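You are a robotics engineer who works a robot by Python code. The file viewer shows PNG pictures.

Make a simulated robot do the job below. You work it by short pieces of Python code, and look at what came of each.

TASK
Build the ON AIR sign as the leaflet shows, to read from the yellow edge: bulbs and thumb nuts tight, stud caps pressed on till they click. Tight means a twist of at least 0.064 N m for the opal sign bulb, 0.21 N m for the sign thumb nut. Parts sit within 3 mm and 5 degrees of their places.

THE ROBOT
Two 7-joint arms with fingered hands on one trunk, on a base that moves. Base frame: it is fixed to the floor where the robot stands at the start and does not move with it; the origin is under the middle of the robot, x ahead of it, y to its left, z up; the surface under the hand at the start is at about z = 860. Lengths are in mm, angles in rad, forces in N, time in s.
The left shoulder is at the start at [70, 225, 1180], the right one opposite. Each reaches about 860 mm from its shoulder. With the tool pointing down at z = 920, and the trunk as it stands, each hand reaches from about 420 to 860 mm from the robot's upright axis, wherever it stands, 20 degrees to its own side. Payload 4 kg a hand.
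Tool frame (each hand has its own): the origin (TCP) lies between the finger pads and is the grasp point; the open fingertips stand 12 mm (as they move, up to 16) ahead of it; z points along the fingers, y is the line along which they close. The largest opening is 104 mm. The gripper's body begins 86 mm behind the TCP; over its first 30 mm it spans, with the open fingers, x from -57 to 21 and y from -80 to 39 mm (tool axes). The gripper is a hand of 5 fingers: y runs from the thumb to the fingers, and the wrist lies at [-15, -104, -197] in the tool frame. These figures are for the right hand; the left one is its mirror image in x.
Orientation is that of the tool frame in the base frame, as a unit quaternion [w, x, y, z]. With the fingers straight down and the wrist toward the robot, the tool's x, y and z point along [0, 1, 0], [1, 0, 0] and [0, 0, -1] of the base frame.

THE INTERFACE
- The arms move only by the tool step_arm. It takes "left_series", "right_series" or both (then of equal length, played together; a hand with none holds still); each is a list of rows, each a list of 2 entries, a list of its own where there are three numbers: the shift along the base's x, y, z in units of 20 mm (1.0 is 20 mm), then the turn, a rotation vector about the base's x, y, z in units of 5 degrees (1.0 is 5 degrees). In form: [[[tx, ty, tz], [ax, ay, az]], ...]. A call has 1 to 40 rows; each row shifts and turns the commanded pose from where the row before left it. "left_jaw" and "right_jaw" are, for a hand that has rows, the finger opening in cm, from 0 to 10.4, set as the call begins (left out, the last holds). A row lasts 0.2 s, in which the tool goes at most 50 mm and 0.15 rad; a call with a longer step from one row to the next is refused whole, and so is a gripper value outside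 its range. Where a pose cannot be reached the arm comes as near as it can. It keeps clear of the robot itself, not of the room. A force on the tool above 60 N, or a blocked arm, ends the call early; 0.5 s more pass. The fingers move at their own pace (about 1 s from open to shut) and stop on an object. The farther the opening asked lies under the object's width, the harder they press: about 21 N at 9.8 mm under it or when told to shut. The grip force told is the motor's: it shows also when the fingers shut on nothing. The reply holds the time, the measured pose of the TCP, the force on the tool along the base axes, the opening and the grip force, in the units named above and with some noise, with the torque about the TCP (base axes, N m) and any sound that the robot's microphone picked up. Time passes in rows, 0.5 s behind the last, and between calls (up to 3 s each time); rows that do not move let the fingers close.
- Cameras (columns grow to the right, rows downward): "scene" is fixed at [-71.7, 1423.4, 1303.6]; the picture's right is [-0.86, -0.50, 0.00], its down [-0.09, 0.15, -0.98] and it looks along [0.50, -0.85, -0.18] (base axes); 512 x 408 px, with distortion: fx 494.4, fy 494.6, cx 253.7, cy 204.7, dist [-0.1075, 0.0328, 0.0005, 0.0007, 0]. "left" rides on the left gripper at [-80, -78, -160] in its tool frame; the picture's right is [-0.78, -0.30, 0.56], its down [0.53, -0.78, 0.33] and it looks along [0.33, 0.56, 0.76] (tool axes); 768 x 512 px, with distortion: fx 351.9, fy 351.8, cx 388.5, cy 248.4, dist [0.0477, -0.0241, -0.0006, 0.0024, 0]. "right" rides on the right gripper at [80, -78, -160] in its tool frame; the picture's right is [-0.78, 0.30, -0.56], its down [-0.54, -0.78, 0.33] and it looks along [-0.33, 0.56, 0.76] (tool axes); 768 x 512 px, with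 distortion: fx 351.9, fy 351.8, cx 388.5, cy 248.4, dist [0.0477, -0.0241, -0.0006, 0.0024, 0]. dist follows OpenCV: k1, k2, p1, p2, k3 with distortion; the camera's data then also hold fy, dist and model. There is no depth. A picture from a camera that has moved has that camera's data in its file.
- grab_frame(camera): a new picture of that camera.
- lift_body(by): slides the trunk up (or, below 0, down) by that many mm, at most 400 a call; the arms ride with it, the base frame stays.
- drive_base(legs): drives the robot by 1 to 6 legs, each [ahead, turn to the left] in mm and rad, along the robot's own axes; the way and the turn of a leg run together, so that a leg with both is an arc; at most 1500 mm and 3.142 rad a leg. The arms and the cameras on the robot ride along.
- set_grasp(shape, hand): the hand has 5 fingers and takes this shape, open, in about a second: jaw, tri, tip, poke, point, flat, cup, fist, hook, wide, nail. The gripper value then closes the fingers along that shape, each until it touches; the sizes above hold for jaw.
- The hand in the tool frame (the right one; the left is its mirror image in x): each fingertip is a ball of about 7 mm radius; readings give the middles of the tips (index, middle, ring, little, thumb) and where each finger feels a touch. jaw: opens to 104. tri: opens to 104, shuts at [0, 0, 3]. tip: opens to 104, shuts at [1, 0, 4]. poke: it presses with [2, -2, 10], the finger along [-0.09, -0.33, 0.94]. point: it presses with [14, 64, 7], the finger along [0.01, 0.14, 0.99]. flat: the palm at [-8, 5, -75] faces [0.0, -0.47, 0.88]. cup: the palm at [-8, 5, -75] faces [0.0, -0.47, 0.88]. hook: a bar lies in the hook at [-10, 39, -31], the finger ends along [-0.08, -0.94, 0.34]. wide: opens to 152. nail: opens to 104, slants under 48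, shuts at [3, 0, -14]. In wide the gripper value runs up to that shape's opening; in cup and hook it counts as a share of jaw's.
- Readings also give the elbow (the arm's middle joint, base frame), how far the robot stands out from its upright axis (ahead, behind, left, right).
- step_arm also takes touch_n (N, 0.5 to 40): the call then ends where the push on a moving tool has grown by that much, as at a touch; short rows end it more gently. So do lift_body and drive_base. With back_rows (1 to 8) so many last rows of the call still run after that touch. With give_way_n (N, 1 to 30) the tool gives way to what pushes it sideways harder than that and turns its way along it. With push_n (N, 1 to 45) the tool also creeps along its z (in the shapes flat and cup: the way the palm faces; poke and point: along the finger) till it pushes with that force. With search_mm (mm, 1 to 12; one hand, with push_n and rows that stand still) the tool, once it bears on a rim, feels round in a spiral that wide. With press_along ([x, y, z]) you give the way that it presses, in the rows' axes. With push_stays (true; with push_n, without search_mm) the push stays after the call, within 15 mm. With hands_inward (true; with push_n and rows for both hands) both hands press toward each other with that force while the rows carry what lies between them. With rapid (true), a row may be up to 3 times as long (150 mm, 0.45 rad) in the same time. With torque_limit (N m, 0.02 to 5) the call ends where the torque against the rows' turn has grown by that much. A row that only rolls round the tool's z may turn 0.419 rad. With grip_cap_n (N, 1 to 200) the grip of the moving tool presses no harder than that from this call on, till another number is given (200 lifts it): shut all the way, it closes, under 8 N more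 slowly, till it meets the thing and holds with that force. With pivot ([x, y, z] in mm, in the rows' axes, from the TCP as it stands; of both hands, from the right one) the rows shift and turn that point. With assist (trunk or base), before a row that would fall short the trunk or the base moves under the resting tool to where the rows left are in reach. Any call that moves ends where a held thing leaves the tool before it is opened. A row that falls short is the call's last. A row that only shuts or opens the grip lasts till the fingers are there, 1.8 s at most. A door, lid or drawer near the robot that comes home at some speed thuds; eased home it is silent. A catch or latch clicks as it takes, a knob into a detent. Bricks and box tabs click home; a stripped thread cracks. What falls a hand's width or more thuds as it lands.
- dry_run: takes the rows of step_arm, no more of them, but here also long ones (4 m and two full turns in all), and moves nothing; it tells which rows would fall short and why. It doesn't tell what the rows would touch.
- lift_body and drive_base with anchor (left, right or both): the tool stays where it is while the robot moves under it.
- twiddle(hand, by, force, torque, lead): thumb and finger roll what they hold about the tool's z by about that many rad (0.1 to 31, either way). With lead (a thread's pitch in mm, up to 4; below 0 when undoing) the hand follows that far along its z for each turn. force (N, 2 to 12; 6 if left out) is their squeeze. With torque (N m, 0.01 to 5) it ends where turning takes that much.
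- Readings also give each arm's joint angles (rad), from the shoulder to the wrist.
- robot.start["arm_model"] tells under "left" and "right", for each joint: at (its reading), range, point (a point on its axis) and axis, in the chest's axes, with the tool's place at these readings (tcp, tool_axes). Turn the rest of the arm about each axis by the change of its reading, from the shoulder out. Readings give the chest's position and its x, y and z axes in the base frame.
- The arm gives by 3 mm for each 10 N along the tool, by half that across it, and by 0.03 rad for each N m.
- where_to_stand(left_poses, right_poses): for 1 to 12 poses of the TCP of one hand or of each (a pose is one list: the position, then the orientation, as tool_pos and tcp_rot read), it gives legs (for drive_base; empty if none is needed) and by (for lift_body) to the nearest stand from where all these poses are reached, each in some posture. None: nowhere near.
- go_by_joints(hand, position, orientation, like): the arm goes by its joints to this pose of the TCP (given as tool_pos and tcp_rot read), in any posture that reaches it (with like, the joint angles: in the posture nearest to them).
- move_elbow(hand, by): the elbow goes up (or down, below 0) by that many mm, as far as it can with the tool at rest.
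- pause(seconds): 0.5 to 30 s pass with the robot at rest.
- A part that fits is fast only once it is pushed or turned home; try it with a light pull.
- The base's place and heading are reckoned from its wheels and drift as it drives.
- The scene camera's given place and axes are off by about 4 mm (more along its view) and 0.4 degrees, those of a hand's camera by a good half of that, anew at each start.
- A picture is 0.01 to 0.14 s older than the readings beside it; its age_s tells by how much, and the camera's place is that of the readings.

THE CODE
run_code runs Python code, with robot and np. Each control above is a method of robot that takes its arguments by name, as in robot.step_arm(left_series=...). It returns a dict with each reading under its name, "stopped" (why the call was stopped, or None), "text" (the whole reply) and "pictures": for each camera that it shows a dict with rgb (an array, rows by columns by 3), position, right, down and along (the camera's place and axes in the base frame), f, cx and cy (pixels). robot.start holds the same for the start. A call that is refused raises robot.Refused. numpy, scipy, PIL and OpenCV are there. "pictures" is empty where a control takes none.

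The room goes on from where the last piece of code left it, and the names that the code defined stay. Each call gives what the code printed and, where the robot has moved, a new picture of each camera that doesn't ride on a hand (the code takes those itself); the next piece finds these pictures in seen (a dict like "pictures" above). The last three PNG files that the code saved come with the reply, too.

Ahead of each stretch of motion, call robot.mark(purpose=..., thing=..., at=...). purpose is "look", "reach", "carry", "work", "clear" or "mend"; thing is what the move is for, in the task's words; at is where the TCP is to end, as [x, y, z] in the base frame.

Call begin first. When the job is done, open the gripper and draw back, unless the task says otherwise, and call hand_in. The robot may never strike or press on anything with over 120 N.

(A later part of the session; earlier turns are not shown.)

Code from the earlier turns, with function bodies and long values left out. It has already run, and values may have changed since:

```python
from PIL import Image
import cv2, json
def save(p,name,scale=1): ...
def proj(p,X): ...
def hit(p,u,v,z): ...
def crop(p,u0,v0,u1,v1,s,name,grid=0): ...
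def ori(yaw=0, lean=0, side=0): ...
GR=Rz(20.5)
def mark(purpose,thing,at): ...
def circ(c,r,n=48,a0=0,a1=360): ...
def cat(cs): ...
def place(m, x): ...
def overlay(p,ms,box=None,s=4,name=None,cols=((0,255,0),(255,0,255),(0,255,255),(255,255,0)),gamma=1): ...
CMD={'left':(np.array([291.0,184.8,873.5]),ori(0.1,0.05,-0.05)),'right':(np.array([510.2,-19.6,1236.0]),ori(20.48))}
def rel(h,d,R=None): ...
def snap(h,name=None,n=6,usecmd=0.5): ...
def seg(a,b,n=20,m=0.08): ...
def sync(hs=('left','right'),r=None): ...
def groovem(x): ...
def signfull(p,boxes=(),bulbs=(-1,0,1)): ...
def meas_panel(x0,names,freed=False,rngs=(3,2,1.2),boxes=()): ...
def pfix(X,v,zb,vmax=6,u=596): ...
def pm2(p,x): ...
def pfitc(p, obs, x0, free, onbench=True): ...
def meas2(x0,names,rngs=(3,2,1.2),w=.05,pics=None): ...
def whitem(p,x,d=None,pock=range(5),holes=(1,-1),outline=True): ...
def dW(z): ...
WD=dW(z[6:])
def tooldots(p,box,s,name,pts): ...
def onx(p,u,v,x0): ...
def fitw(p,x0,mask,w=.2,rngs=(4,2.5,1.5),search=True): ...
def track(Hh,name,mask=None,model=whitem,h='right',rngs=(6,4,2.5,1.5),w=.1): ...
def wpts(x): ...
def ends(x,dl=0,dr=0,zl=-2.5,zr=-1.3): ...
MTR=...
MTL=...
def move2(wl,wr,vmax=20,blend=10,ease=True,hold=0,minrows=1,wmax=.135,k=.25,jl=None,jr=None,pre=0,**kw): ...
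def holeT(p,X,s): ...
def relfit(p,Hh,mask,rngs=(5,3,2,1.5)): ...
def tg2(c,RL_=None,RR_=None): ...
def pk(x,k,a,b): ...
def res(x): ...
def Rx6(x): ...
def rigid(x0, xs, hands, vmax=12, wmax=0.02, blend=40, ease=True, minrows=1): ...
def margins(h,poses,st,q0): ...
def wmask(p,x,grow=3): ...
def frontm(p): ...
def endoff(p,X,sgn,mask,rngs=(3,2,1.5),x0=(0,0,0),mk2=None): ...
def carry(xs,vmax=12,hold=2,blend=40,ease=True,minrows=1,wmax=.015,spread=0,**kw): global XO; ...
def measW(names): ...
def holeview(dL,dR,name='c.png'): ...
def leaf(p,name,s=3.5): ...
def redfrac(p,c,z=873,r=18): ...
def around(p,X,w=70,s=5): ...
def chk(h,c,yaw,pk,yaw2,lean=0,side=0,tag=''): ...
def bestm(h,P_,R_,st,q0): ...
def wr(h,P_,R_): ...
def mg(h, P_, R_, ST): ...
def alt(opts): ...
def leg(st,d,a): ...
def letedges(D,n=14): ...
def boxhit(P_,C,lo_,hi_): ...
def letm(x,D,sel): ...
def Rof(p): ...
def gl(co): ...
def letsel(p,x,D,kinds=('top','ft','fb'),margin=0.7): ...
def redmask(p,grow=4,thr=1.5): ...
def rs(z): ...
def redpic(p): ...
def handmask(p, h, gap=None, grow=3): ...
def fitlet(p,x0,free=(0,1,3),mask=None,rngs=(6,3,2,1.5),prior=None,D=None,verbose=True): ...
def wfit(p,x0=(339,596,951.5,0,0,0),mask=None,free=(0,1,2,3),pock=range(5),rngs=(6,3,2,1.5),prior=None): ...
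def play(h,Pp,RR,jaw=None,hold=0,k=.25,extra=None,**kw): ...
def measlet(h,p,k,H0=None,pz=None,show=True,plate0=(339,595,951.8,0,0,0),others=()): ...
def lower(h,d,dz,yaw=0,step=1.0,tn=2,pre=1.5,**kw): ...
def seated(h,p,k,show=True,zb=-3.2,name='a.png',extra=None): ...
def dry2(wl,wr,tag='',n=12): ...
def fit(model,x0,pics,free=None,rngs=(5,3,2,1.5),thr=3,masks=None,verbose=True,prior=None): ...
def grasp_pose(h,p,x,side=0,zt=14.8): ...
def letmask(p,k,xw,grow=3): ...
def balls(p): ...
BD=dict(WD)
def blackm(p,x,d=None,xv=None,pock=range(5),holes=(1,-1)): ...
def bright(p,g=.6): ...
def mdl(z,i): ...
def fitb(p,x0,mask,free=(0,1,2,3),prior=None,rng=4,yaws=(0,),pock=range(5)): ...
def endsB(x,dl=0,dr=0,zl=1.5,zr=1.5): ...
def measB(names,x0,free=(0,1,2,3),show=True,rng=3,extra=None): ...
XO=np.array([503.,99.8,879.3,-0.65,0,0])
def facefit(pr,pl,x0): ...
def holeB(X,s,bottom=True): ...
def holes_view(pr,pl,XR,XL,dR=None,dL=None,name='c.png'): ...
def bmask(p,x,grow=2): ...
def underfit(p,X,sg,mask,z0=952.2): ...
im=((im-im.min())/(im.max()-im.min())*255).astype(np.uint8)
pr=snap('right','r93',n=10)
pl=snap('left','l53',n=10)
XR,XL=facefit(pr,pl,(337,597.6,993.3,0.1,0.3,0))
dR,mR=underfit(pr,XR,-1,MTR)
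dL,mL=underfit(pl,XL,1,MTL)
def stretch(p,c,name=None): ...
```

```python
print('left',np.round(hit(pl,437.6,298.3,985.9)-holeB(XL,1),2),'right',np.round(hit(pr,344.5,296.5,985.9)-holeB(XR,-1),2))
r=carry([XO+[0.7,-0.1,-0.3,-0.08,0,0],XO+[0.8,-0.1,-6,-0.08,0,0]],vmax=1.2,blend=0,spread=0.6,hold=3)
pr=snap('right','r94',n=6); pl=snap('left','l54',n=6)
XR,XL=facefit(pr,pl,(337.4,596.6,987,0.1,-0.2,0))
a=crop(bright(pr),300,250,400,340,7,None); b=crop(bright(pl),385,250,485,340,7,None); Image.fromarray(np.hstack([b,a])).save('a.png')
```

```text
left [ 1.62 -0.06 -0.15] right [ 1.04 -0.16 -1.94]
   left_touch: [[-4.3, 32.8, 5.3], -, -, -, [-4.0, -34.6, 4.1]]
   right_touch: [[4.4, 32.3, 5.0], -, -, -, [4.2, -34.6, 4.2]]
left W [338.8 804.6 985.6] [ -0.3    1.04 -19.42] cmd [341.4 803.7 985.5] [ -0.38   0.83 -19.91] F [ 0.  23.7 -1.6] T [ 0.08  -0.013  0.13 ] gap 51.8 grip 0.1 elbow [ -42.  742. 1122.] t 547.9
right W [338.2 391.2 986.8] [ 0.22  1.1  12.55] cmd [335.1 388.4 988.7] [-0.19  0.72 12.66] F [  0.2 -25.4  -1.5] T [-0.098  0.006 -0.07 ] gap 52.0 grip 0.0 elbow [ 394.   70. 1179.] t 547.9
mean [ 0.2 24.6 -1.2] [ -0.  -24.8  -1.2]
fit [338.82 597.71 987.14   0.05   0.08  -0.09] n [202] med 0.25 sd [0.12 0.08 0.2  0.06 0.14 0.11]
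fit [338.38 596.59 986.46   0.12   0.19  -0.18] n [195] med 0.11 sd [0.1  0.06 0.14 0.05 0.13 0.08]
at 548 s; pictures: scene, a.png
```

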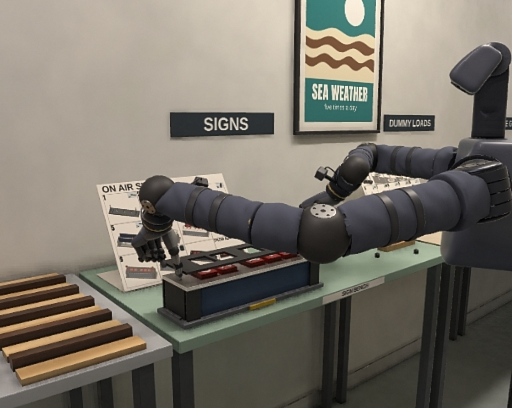

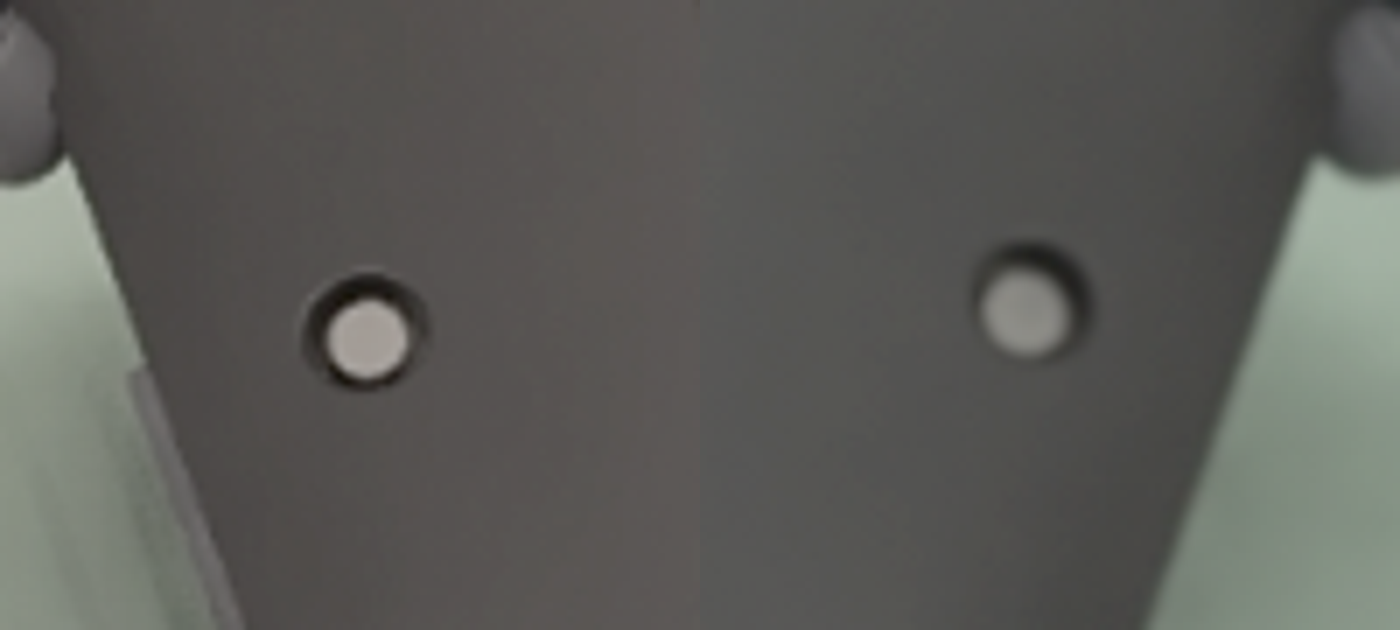

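```python
r=carry([XO+[-0.2,0,-23.5,0,0,0]],vmax=3,blend=0,spread=2.0,hold=3)
pr=snap('right','r95',n=6); pl=snap('left','l55',n=6)
XR,XL=facefit(pr,pl,(338.4,597,963.4,0.1,0,0))
save(bright(pr),'a.png',1.5); save(bright(pl),'b.png',1.5)
```

```text
left_touch: [[-3.3, 32.9, 5.9], -, -, -, [-3.8, -34.6, 4.5]]
   right_touch: [[4.2, 33.5, 5.1], -, -, -, [3.7, -33.8, 5.3]]
left W [337.2 804.3 961.5] [ -0.22   0.91 -19.96] cmd [341.2 804.7 962. ] [ -0.38   0.83 -19.91] F [ 0.5 22.9  0.6] T [ 0.068 -0.039  0.12 ] gap 52.3 grip 0.0 elbow [ -43.  744. 1110.] t 550.6
right W [337.4 390.5 963.2] [ 0.46  1.01 12.68] cmd [334.9 387.4 965.2] [-0.19  0.72 12.66] F [  0.5 -21.4   0. ] T [-0.06   0.074  0.01 ] gap 51.7 grip 0.1 elbow [ 393.   67. 1167.] t 550.6
mean [ 0.9 22.9 -0.1] [  0.3 -21.4   0.9]
fit [337.66 597.35 963.11   0.42   0.19   0.03] n [197] med 0.27 sd [0.15 0.09 0.2  0.09 0.12 0.12]
fit [335.97 596.13 964.82   0.06   1.32  -0.56] n [199] med 0.27 sd [0.12 0.09 0.18 0.06 0.16 0.1 ]
at 551 s; pictures: scene, a.png, b.png
```

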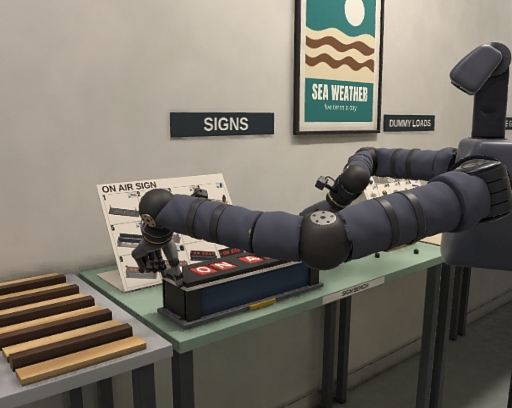

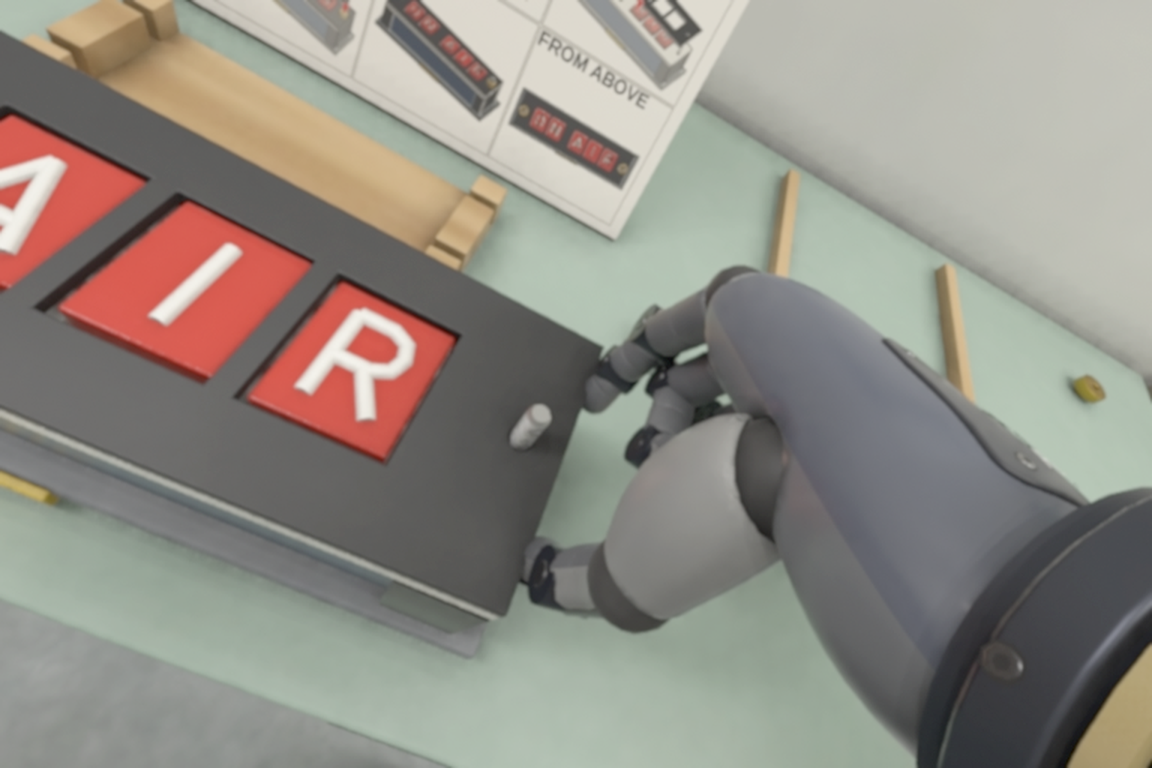

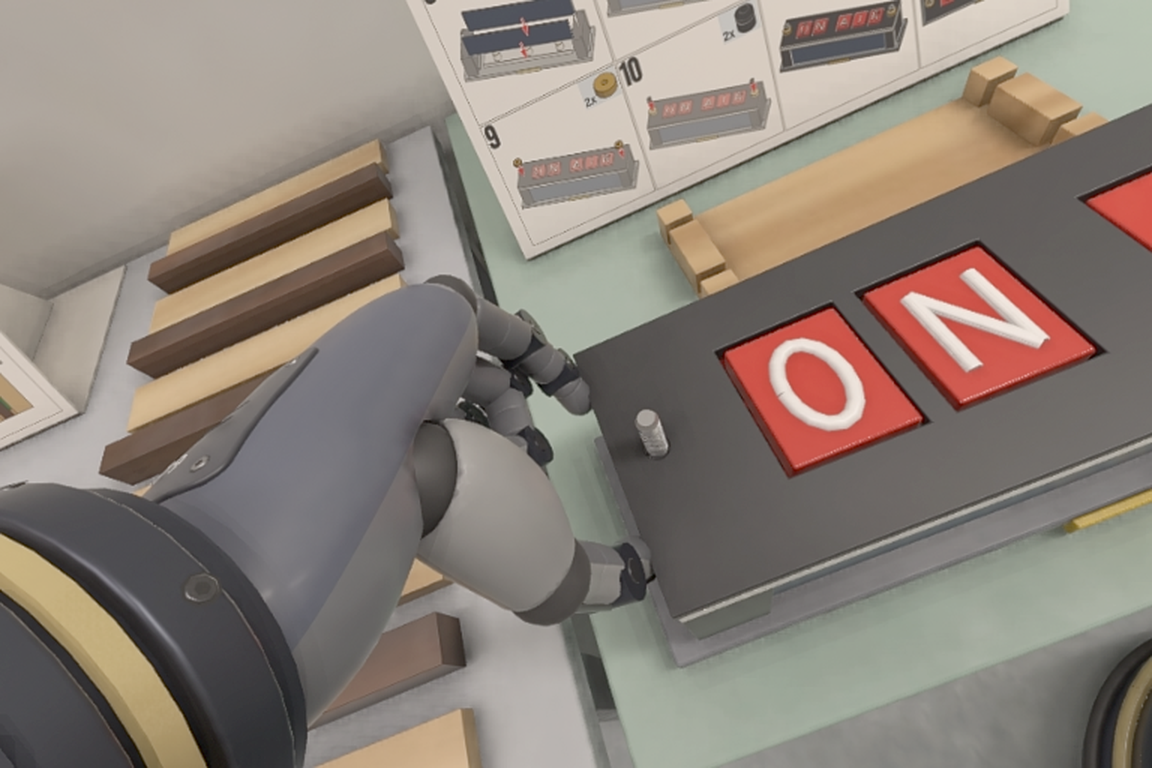

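```python
mark('carry','black face',CMD['right'][0]+[0,-8,-3])
r=carry([XO+[0,0,-3,0,0,0]],vmax=0.4,blend=0,spread=21,hold=2,ease=False)
sync(r=r)
pr=snap('right','r96',n=6); pl=snap('left','l56',n=6)
XR,XL=facefit(pr,pl,(338,597,958,0.1,0,0))
save(bright(pr),'a.png',1.5); save(bright(pl),'b.png',1.5)
ps=snap('scene','s19'); crop(ps,150,230,340,340,8,'c.png')
```

```text
left_touch: [[-3.9, 33.3, 11.2], -, -, -, [-6.7, -35.1, 7.6]]
   right_touch: [-, -, -, -, [7.5, -33.2, 5.6]]
left W [338.7 805.7 962. ] [ -1.45   1.47 -20.58] cmd [341.2 815.2 959. ] [ -0.38   0.83 -19.91] F [-1.2  6.5  6.2] T [-0.013 -0.25  -0.07 ] gap 50.8 grip 0.0 elbow [ -37.  741. 1111.] t 553.1
right W [334.9 387.4 963. ] [ 0.92  1.09 13.57] cmd [334.9 376.9 962.2] [-0.19  0.72 12.66] F [ 1.3 -3.4 -1. ] T [-0.026  0.012  0.11 ] gap 50.9 grip 0.0 elbow [ 398.   63. 1169.] t 553.1
mean [-1.2  6.7  4.3] [ 1.5 -4.6  1.9]
fit [337.34 597.9  964.09   0.26   1.49   0.28] n [173] med 0.22 sd [0.17 0.07 0.22 0.1  0.13 0.12]
fit [342.47 595.85 955.05   1.37   0.23   1.77] n [161] med 0.2 sd [0.18 0.14 0.32 0.11 0.24 0.17]
at 553 s; pictures: scene, a.png, b.png, c.png
```

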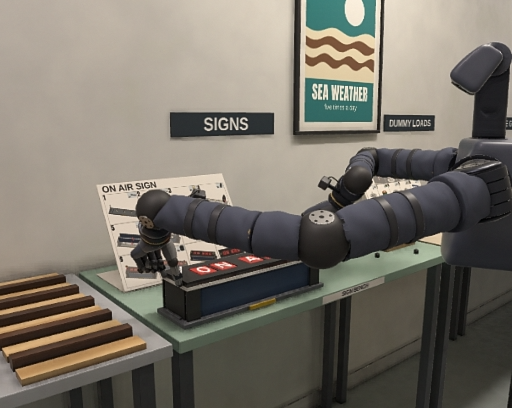

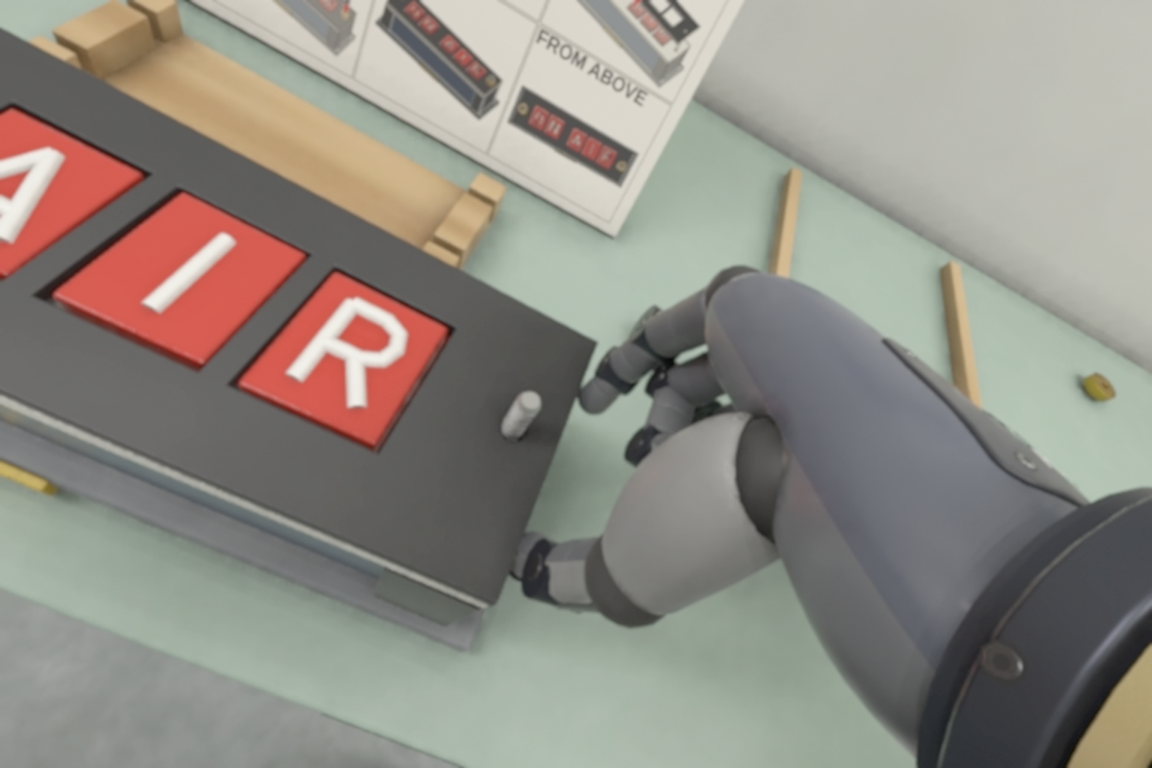

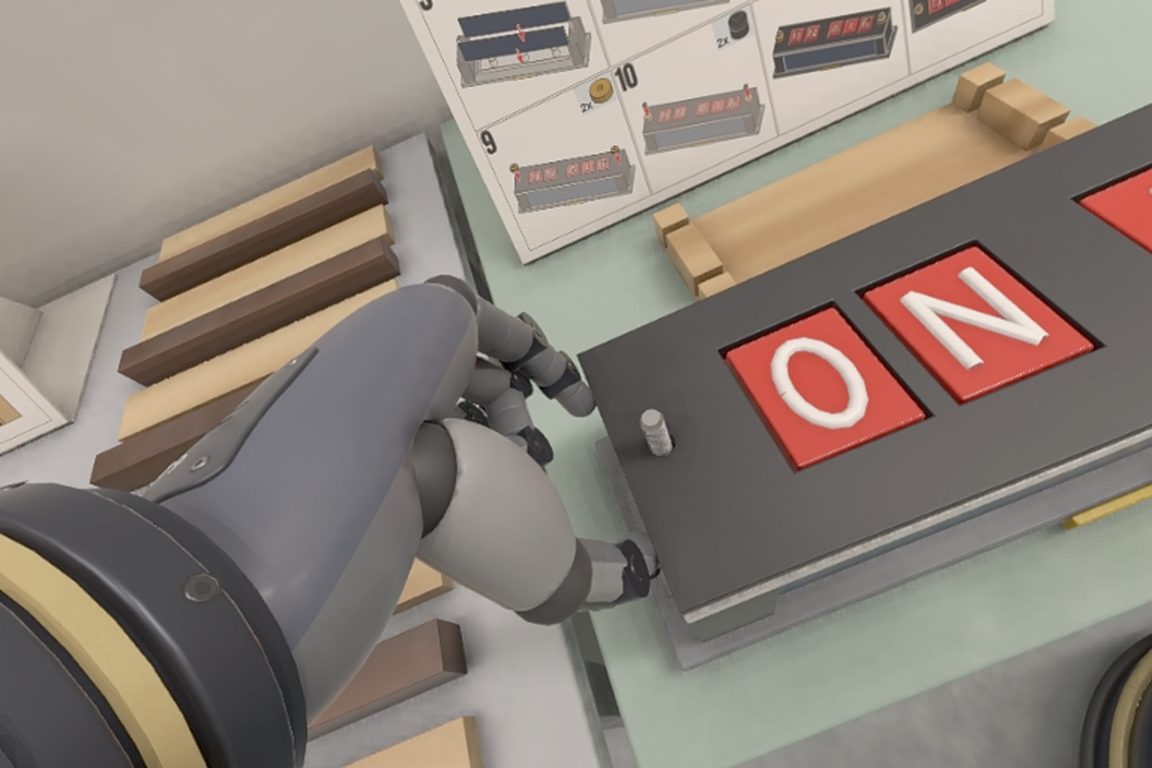

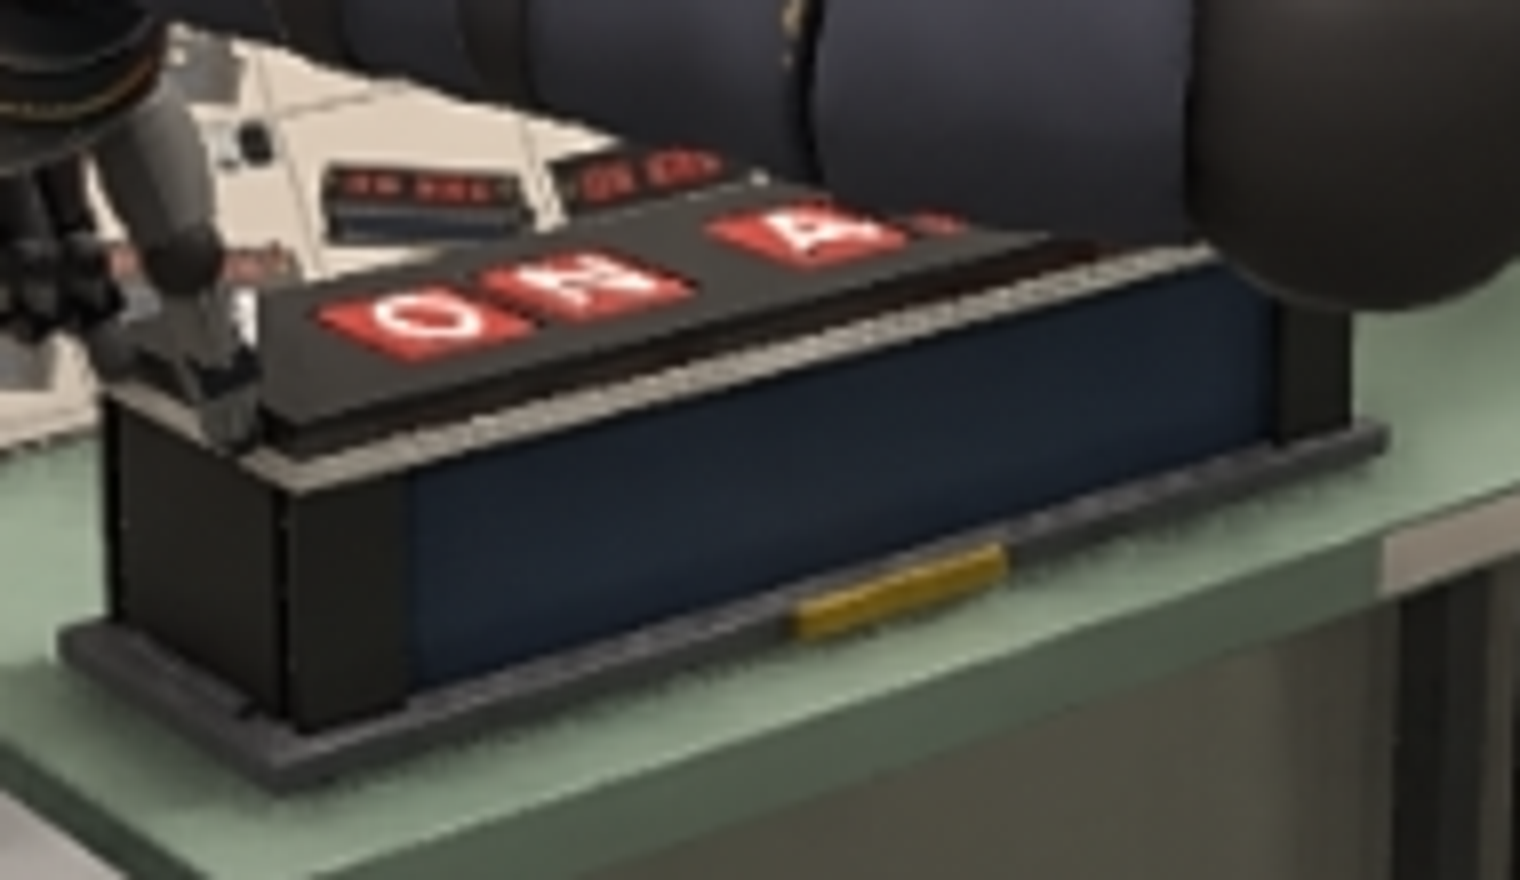

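```python
mark('clear','black face',CMD['right'][0]+[0,-12,1])
r=move2([rel('left',(0,13,1))],[rel('right',(0,-12,0))],vmax=2.5,hold=2,ease=False)
sync(r=r)
pr=snap('right','r97',n=6); pl=snap('left','l57',n=6)
save(bright(pr),'a.png',1.5); save(bright(pl),'b.png',1.5)
ps=snap('scene','s20'); crop(ps,150,230,340,340,8,'c.png')
```

```text
(far from the command: [ 2.6 -2.2 -3.1] [-0.07  0.37 -0.09] )
left W [341.7 815.6 959.2] [ -1.4    1.08 -20.67] cmd [341.4 816.7 959.2] [ -1.4    1.08 -20.67] F [ 0.3 -0.2  0.3] T [-0.002 -0.022  0.01 ] gap 51.9 grip 0.0 elbow [ -26.  738. 1112.] t 555.0
right W [335.2 375.6 961.9] [ 0.75  1.19 13.54] cmd [334.9 374.8 962.6] [ 0.88  1.12 13.57] F [0.4 1.2 0.1] T [0.015 0.016 0.02 ] gap 52.9 grip 0.0 elbow [ 396.   52. 1166.] t 555.0
at 555 s; pictures: scene, a.png, b.png, c.png
```

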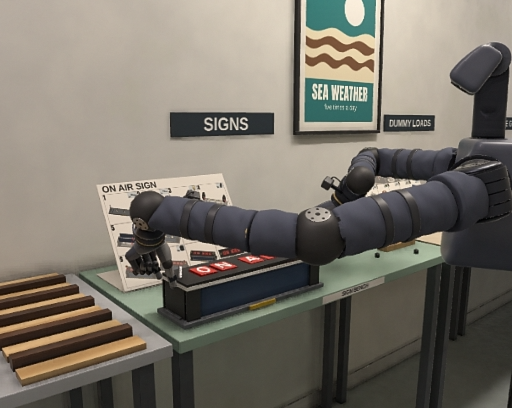

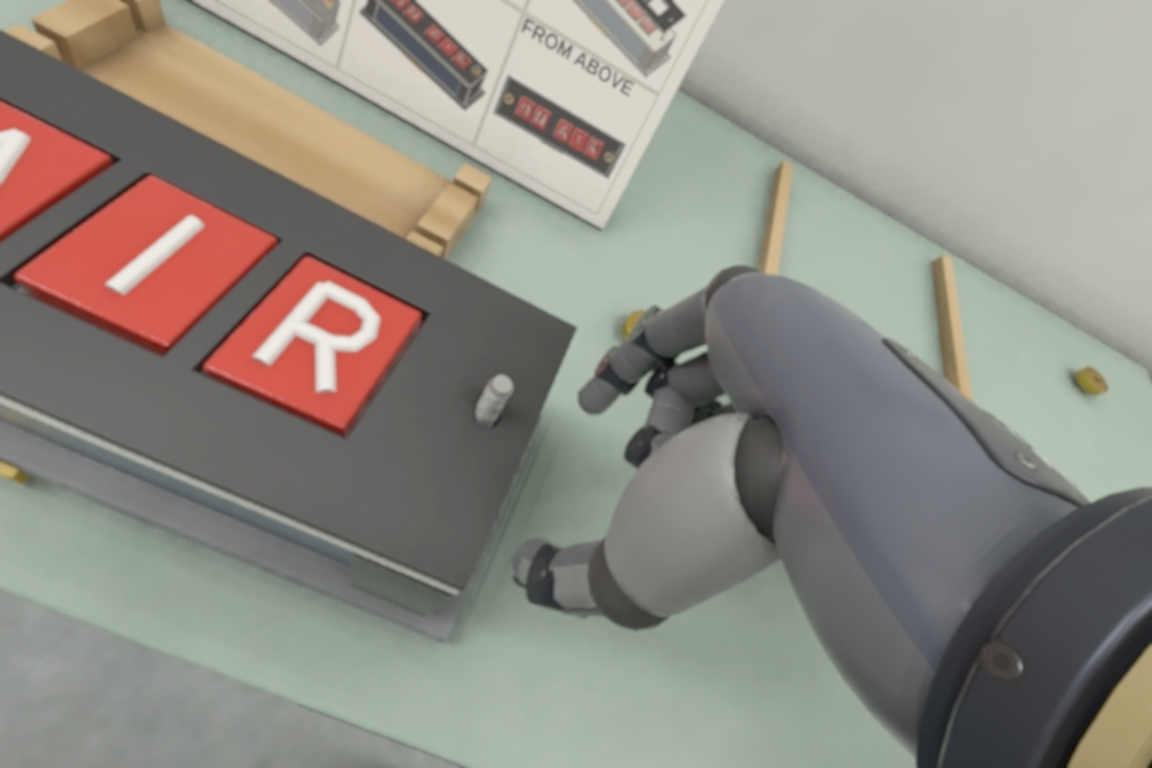

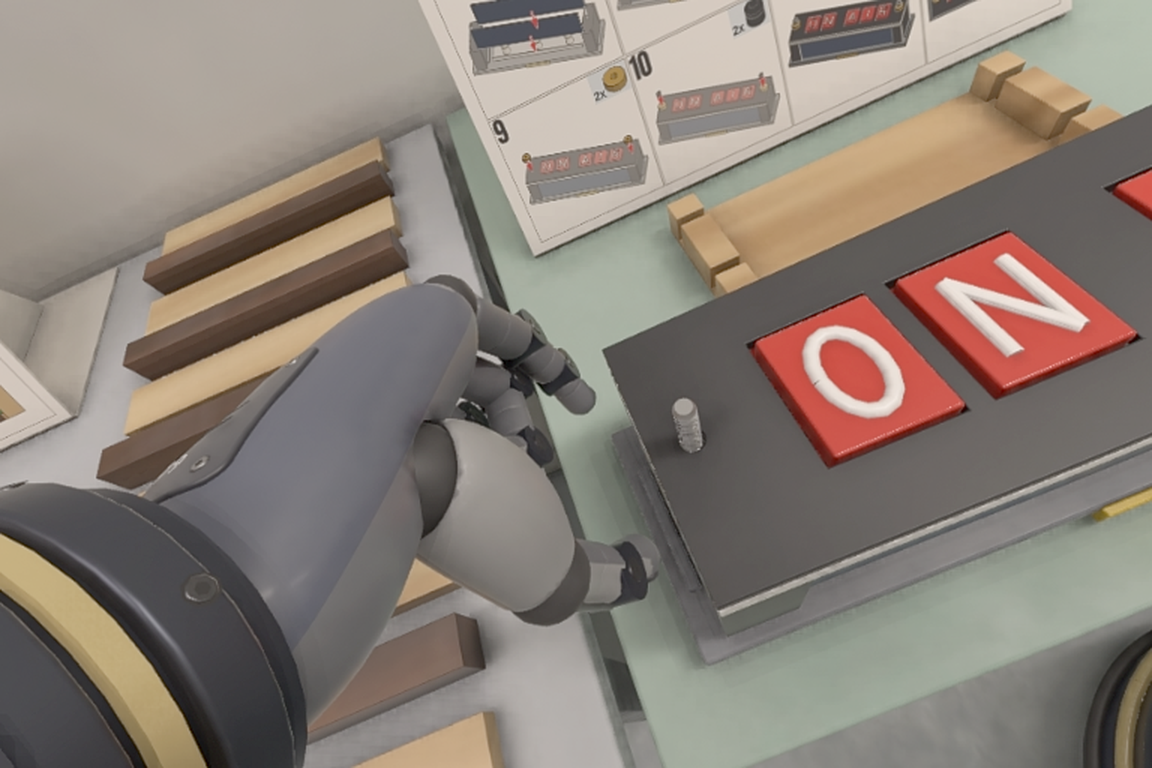

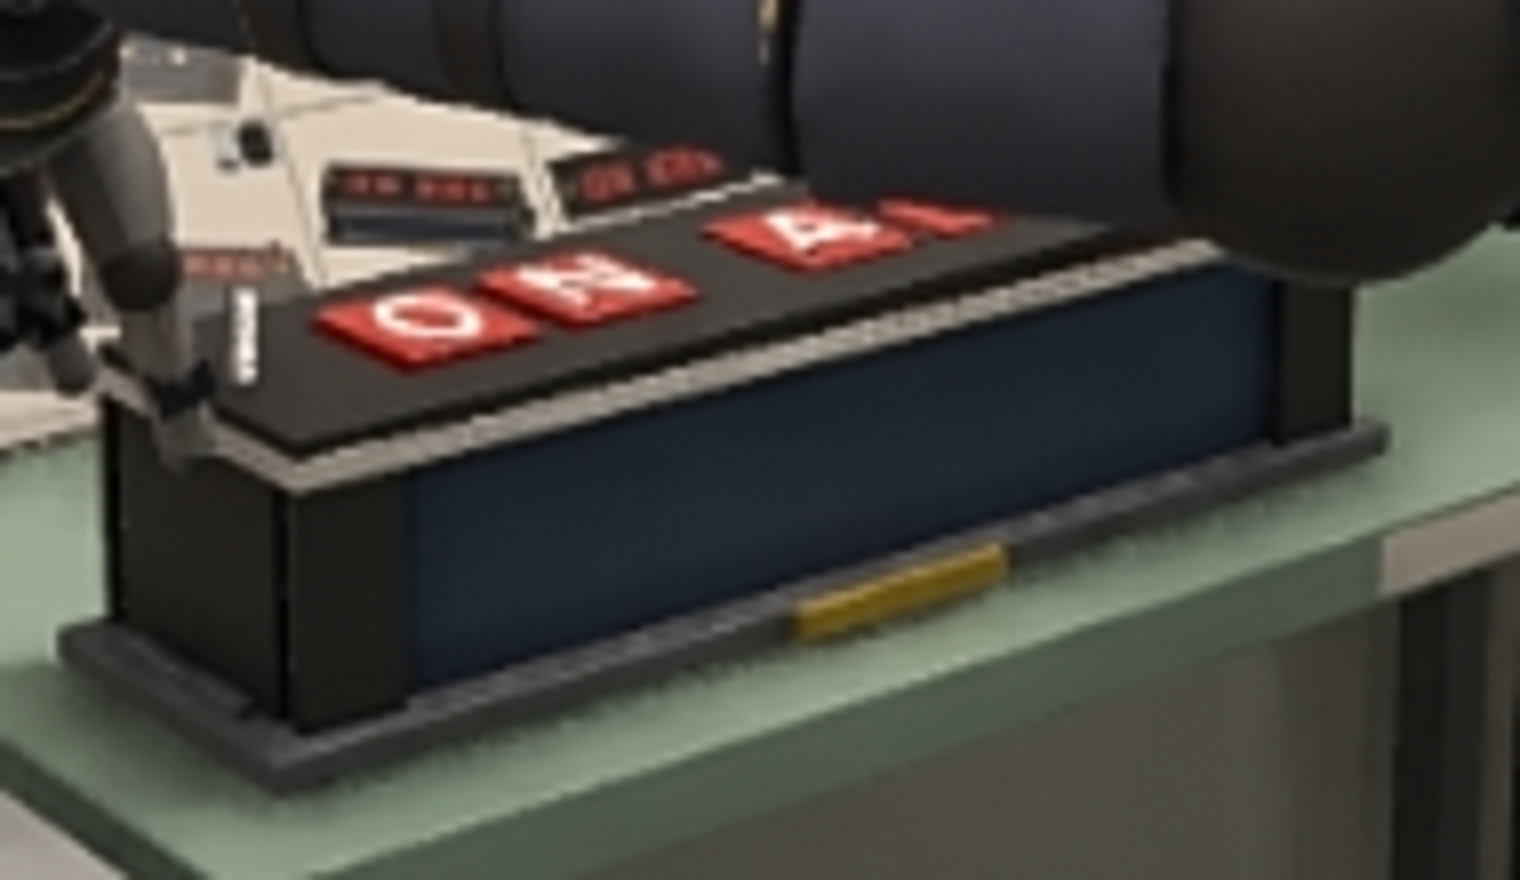

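```python
def faceout(p,x,xv):
    # outline top edges, holes, and the windows' top edges
    d=BD; hw,hl=d['hw'],d['hl']; cs=[seg((hw,-hl,0),(hw,hl,0),60,.01)]
    for s in(-1,1): cs.append(seg((-hw,s*hl,0),(hw,s*hl,0),24,.04))
    cs.append(seg((-hw,-hl,-d['t']),(-hw,hl,-d['t']),60,.01))
    return place(cat(cs),x)
for p,mk_,z0 in((pr,MTR,962),(pl,MTL,958)):
    x0=np.array([338,597,z0,0,0,0.]); q=bright(p)
    x=fit(lambda x,i:faceout(q,x,x0),x0,[q],masks=[mk_],rngs=(5,3,2,1.5),thr=1.5,prior=lambda x:(x-x0)*[.01,.01,.01,.05,.1,.1])
    print('hole tops',np.round(holeB(x,1,False),1),np.round(holeB(x,-1,False),1))
    if p is pr: XR=x
    else: XL=x
overlay(bright(pr),[faceout(pr,XR,XR),circ(holeB(XR,-1,False),4.5),circ(np.r_[holeB(XR,-1,False)[:2],985.9],3.2)],[200,200,400,440],5,'a.png')
overlay(bright(pl),[faceout(pl,XL,XL),circ(holeB(XL,1,False),4.5),circ(np.r_[holeB(XL,1,False)[:2],985.9],3.2)],[380,210,580,450],5,'b.png')
```

```text
fit [337.1  597.41 966.42  -0.24   4.23  -0.93] n [76] med 0.07 sd [0.6  0.31 2.4  0.11 1.68 0.15]
hole tops [337.7 782.3 963.4] [336.5 412.5 969.4]
fit [331.56 595.43 986.99  -0.61  16.23  -1.25] n [74] med 0.09 sd [14.53  0.56 52.82  0.34 26.26  0.2 ]
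hole tops [332.4 780.3 983.1] [330.7 410.6 990.9]
at 555 s; pictures: a.png, b.png
```

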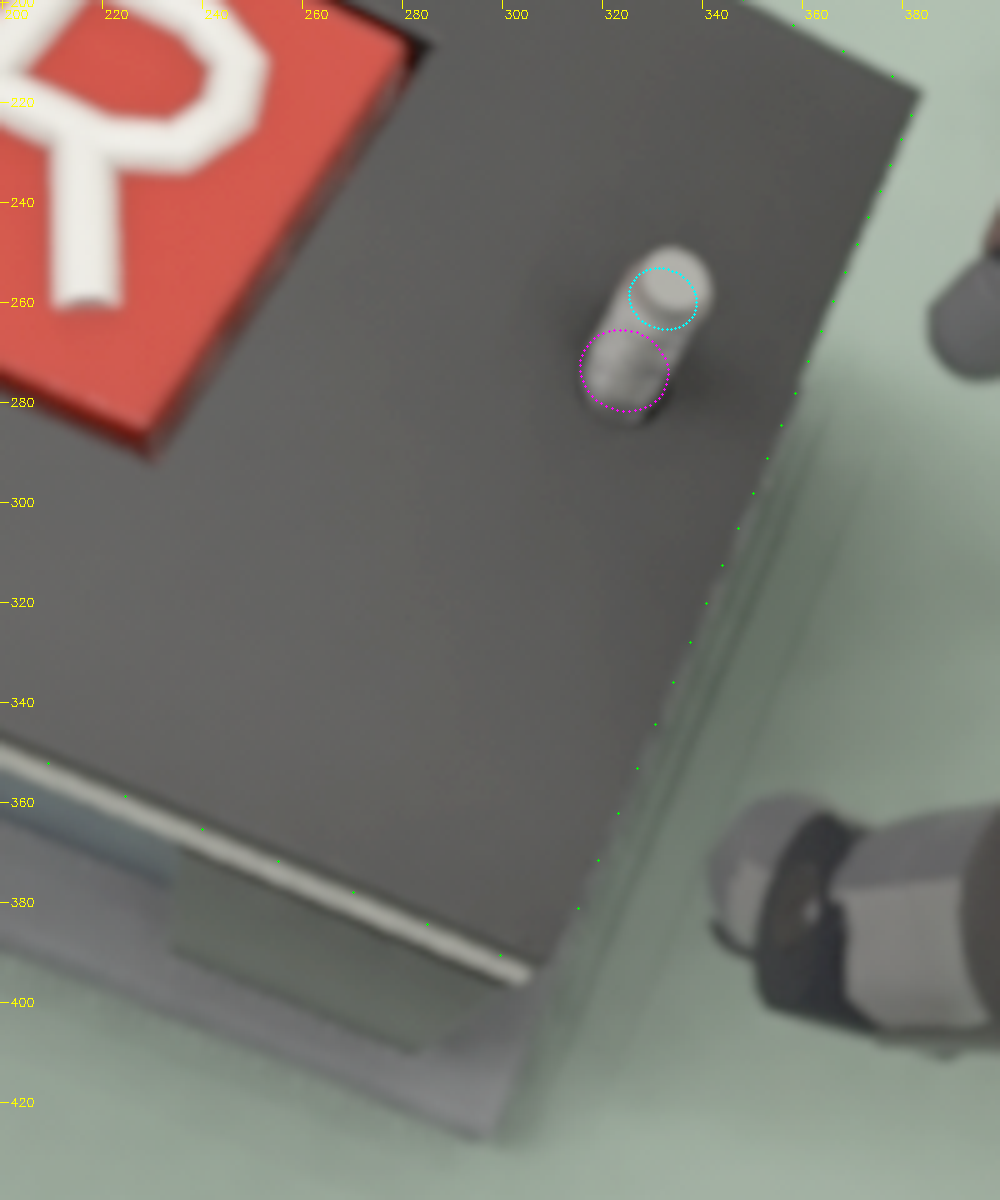

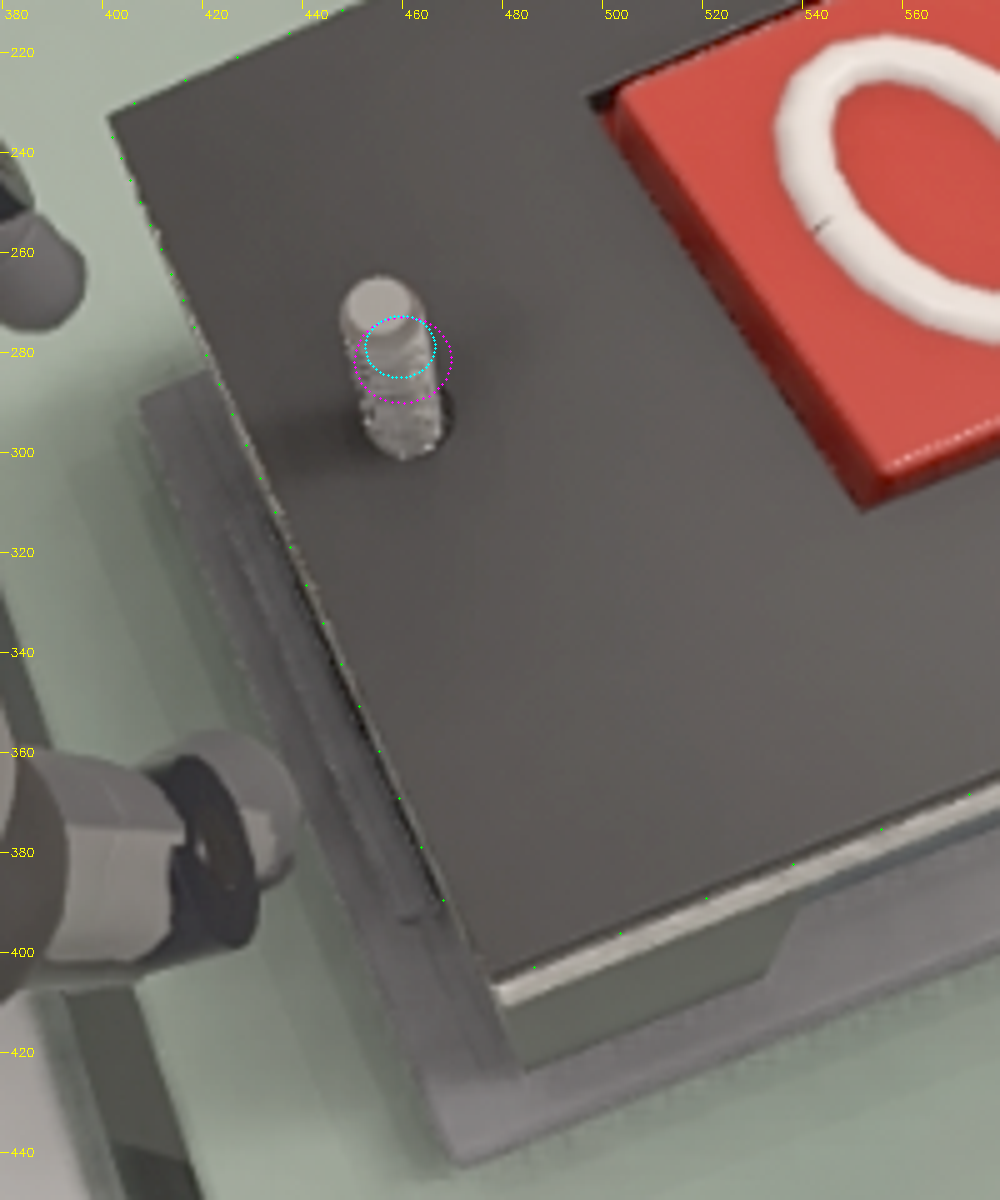

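```python
def studlen(p,top_uv,hole_uv,zt=985.9):
    T_=hit(p,*top_uv,zt); zs=np.arange(945,980,.1); e=np.linalg.norm(proj(p,np.c_[np.tile(T_[:2],(len(zs),1)),zs])-hole_uv,axis=1); print(np.round(T_,1),'face top at',round(zs[e.argmin()],1),'res',round(e.min(),1)); return T_
studlen(pr,(334.5,255.5),(323.5,276.3)); studlen(pl,(455.5,270.5),(461.5,293.3))
a=crop(bright(pr),305,240,355,295,14,None,10); b=crop(bright(pl),435,255,485,310,14,None,10); Image.fromarray(np.hstack([b,a])).save('a.png')
a=crop(bright(pr),0,100,310,300,5,'b.png',20)
```

```text
[339.  412.3 985.9] face top at 961.4 res 0.3
[337.2 780.1 985.9] face top at 958.8 res 1.0
at 555 s; pictures: a.png, b.png
```

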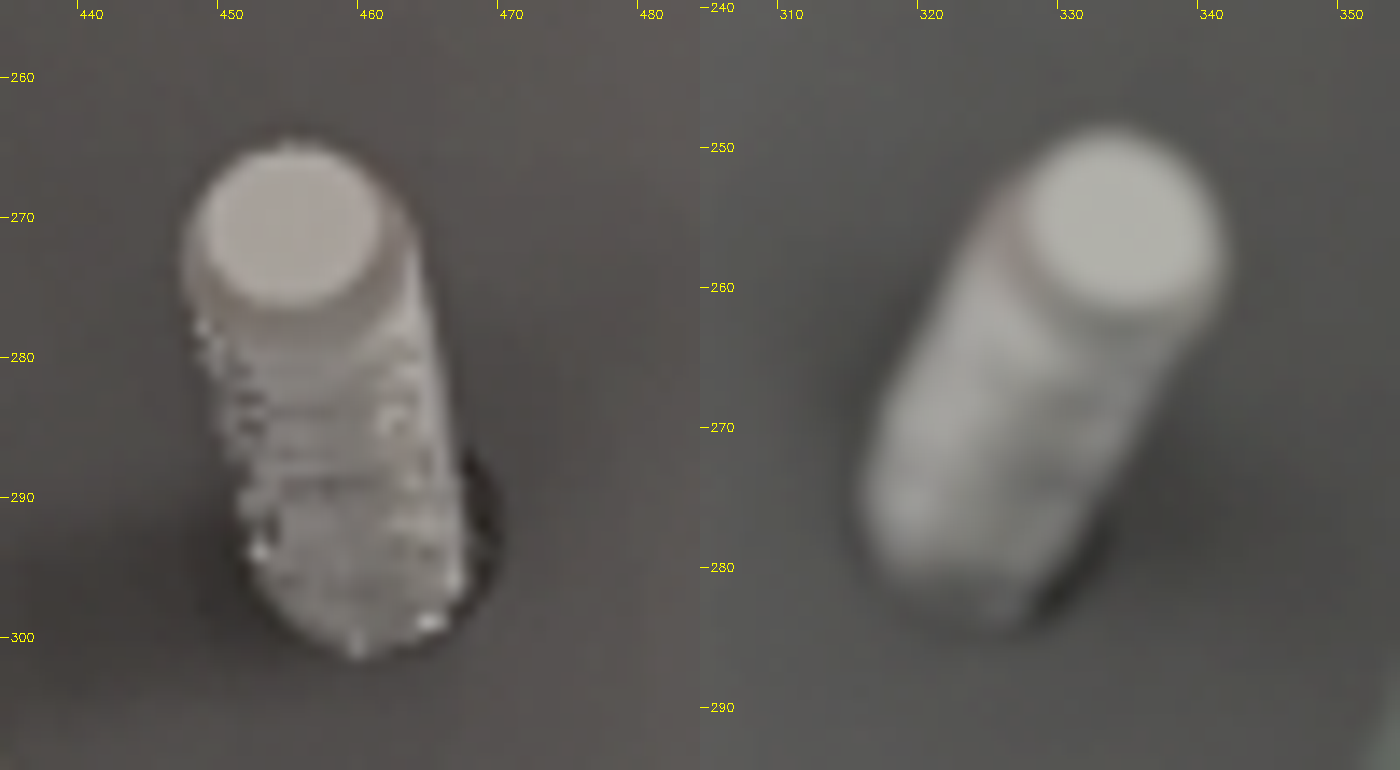

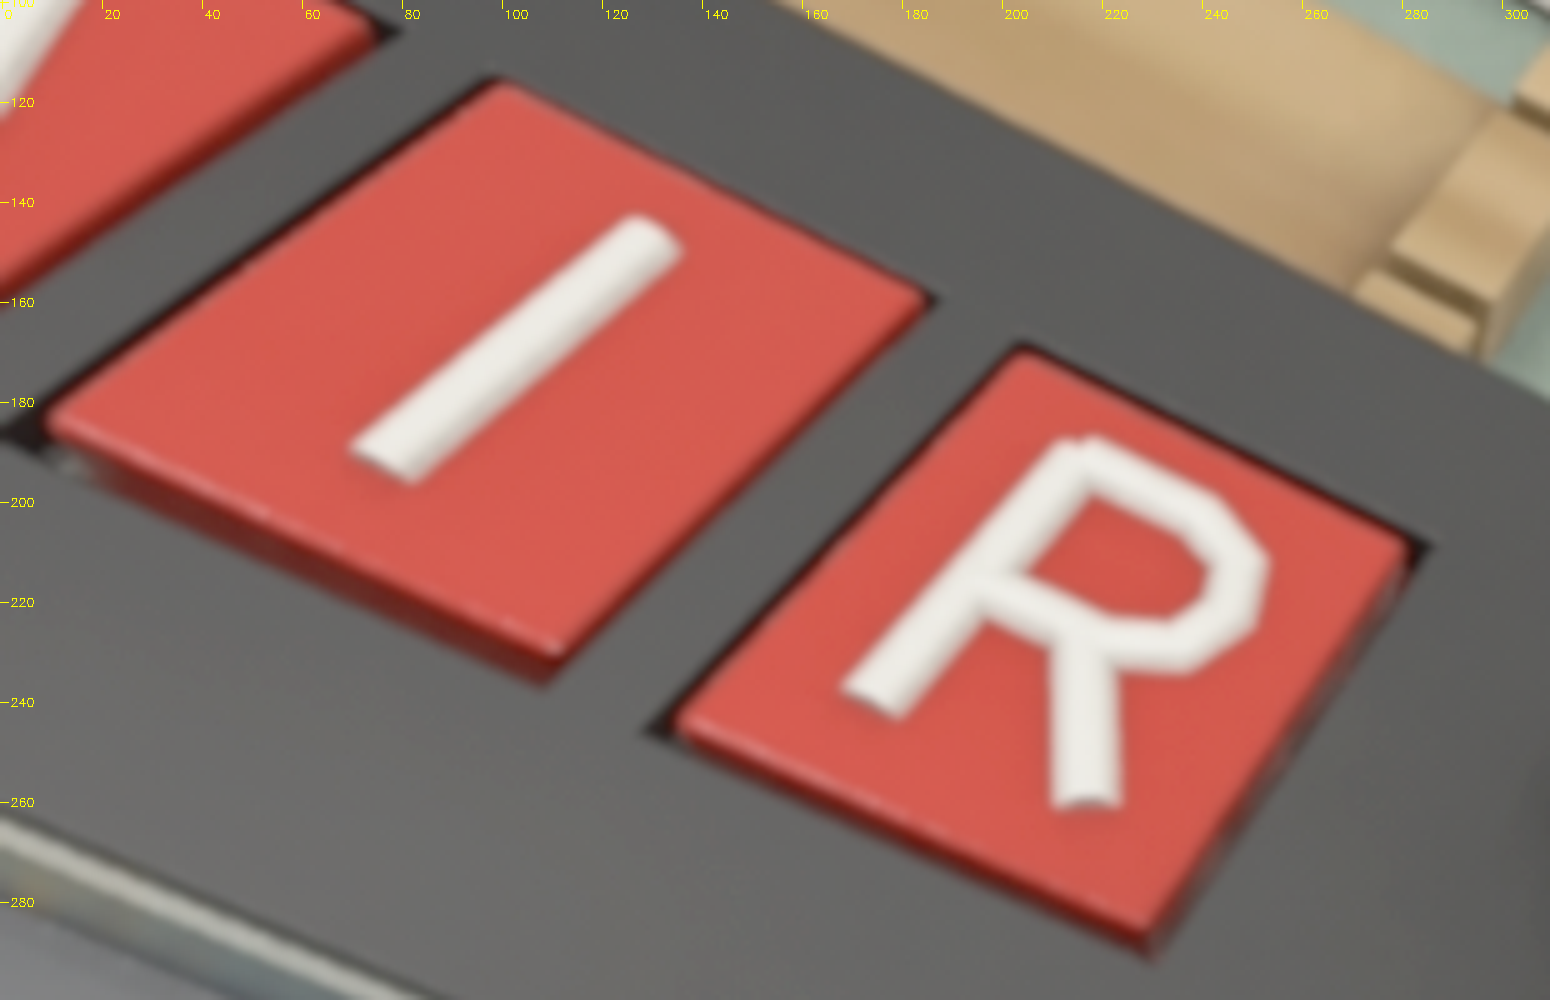

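```python
P0,R0=CMD['right']; R1=ori(0,1,13.5)
mark('mend','black face',P0+[2,12,1])
Pp=[P0+[1.5,4,0.8],P0+[2.5,7.5,1.2]]+[P0+[2.5,7.5+0.6*(i+1),1.2-0.1*i] for i in range(10)]
bk=[(GR.T@np.array([0,-2.5,0])/20).tolist(),[0,0,0]]
r=play('right',np.array(Pp),np.array([R1]*len(Pp)),touch_n=1.6,extra=[bk,bk],back_rows=2,k=1)
pr=snap('right','r98',n=6); crop(bright(pr),0,100,400,430,3.6,'b.png',20)
ps=snap('scene','s21'); crop(ps,150,230,340,340,8,'c.png')
```

```text
(far from the command: [-0.3 -5.1 -0.3] [-0.31  0.28  0.29] )
right W [336.6 384.3 962.3] [ 0.23  0.72 13.19] cmd [336.9 383.5 962. ] [ 0.23  0.72 13.19] F [ 0.2 -0.7  0.4] T [-0.012 -0.026  0.03 ] gap 52.1 grip 0.1 elbow [ 394.   62. 1169.] t 558.2
at 558 s; pictures: scene, b.png, c.png
```

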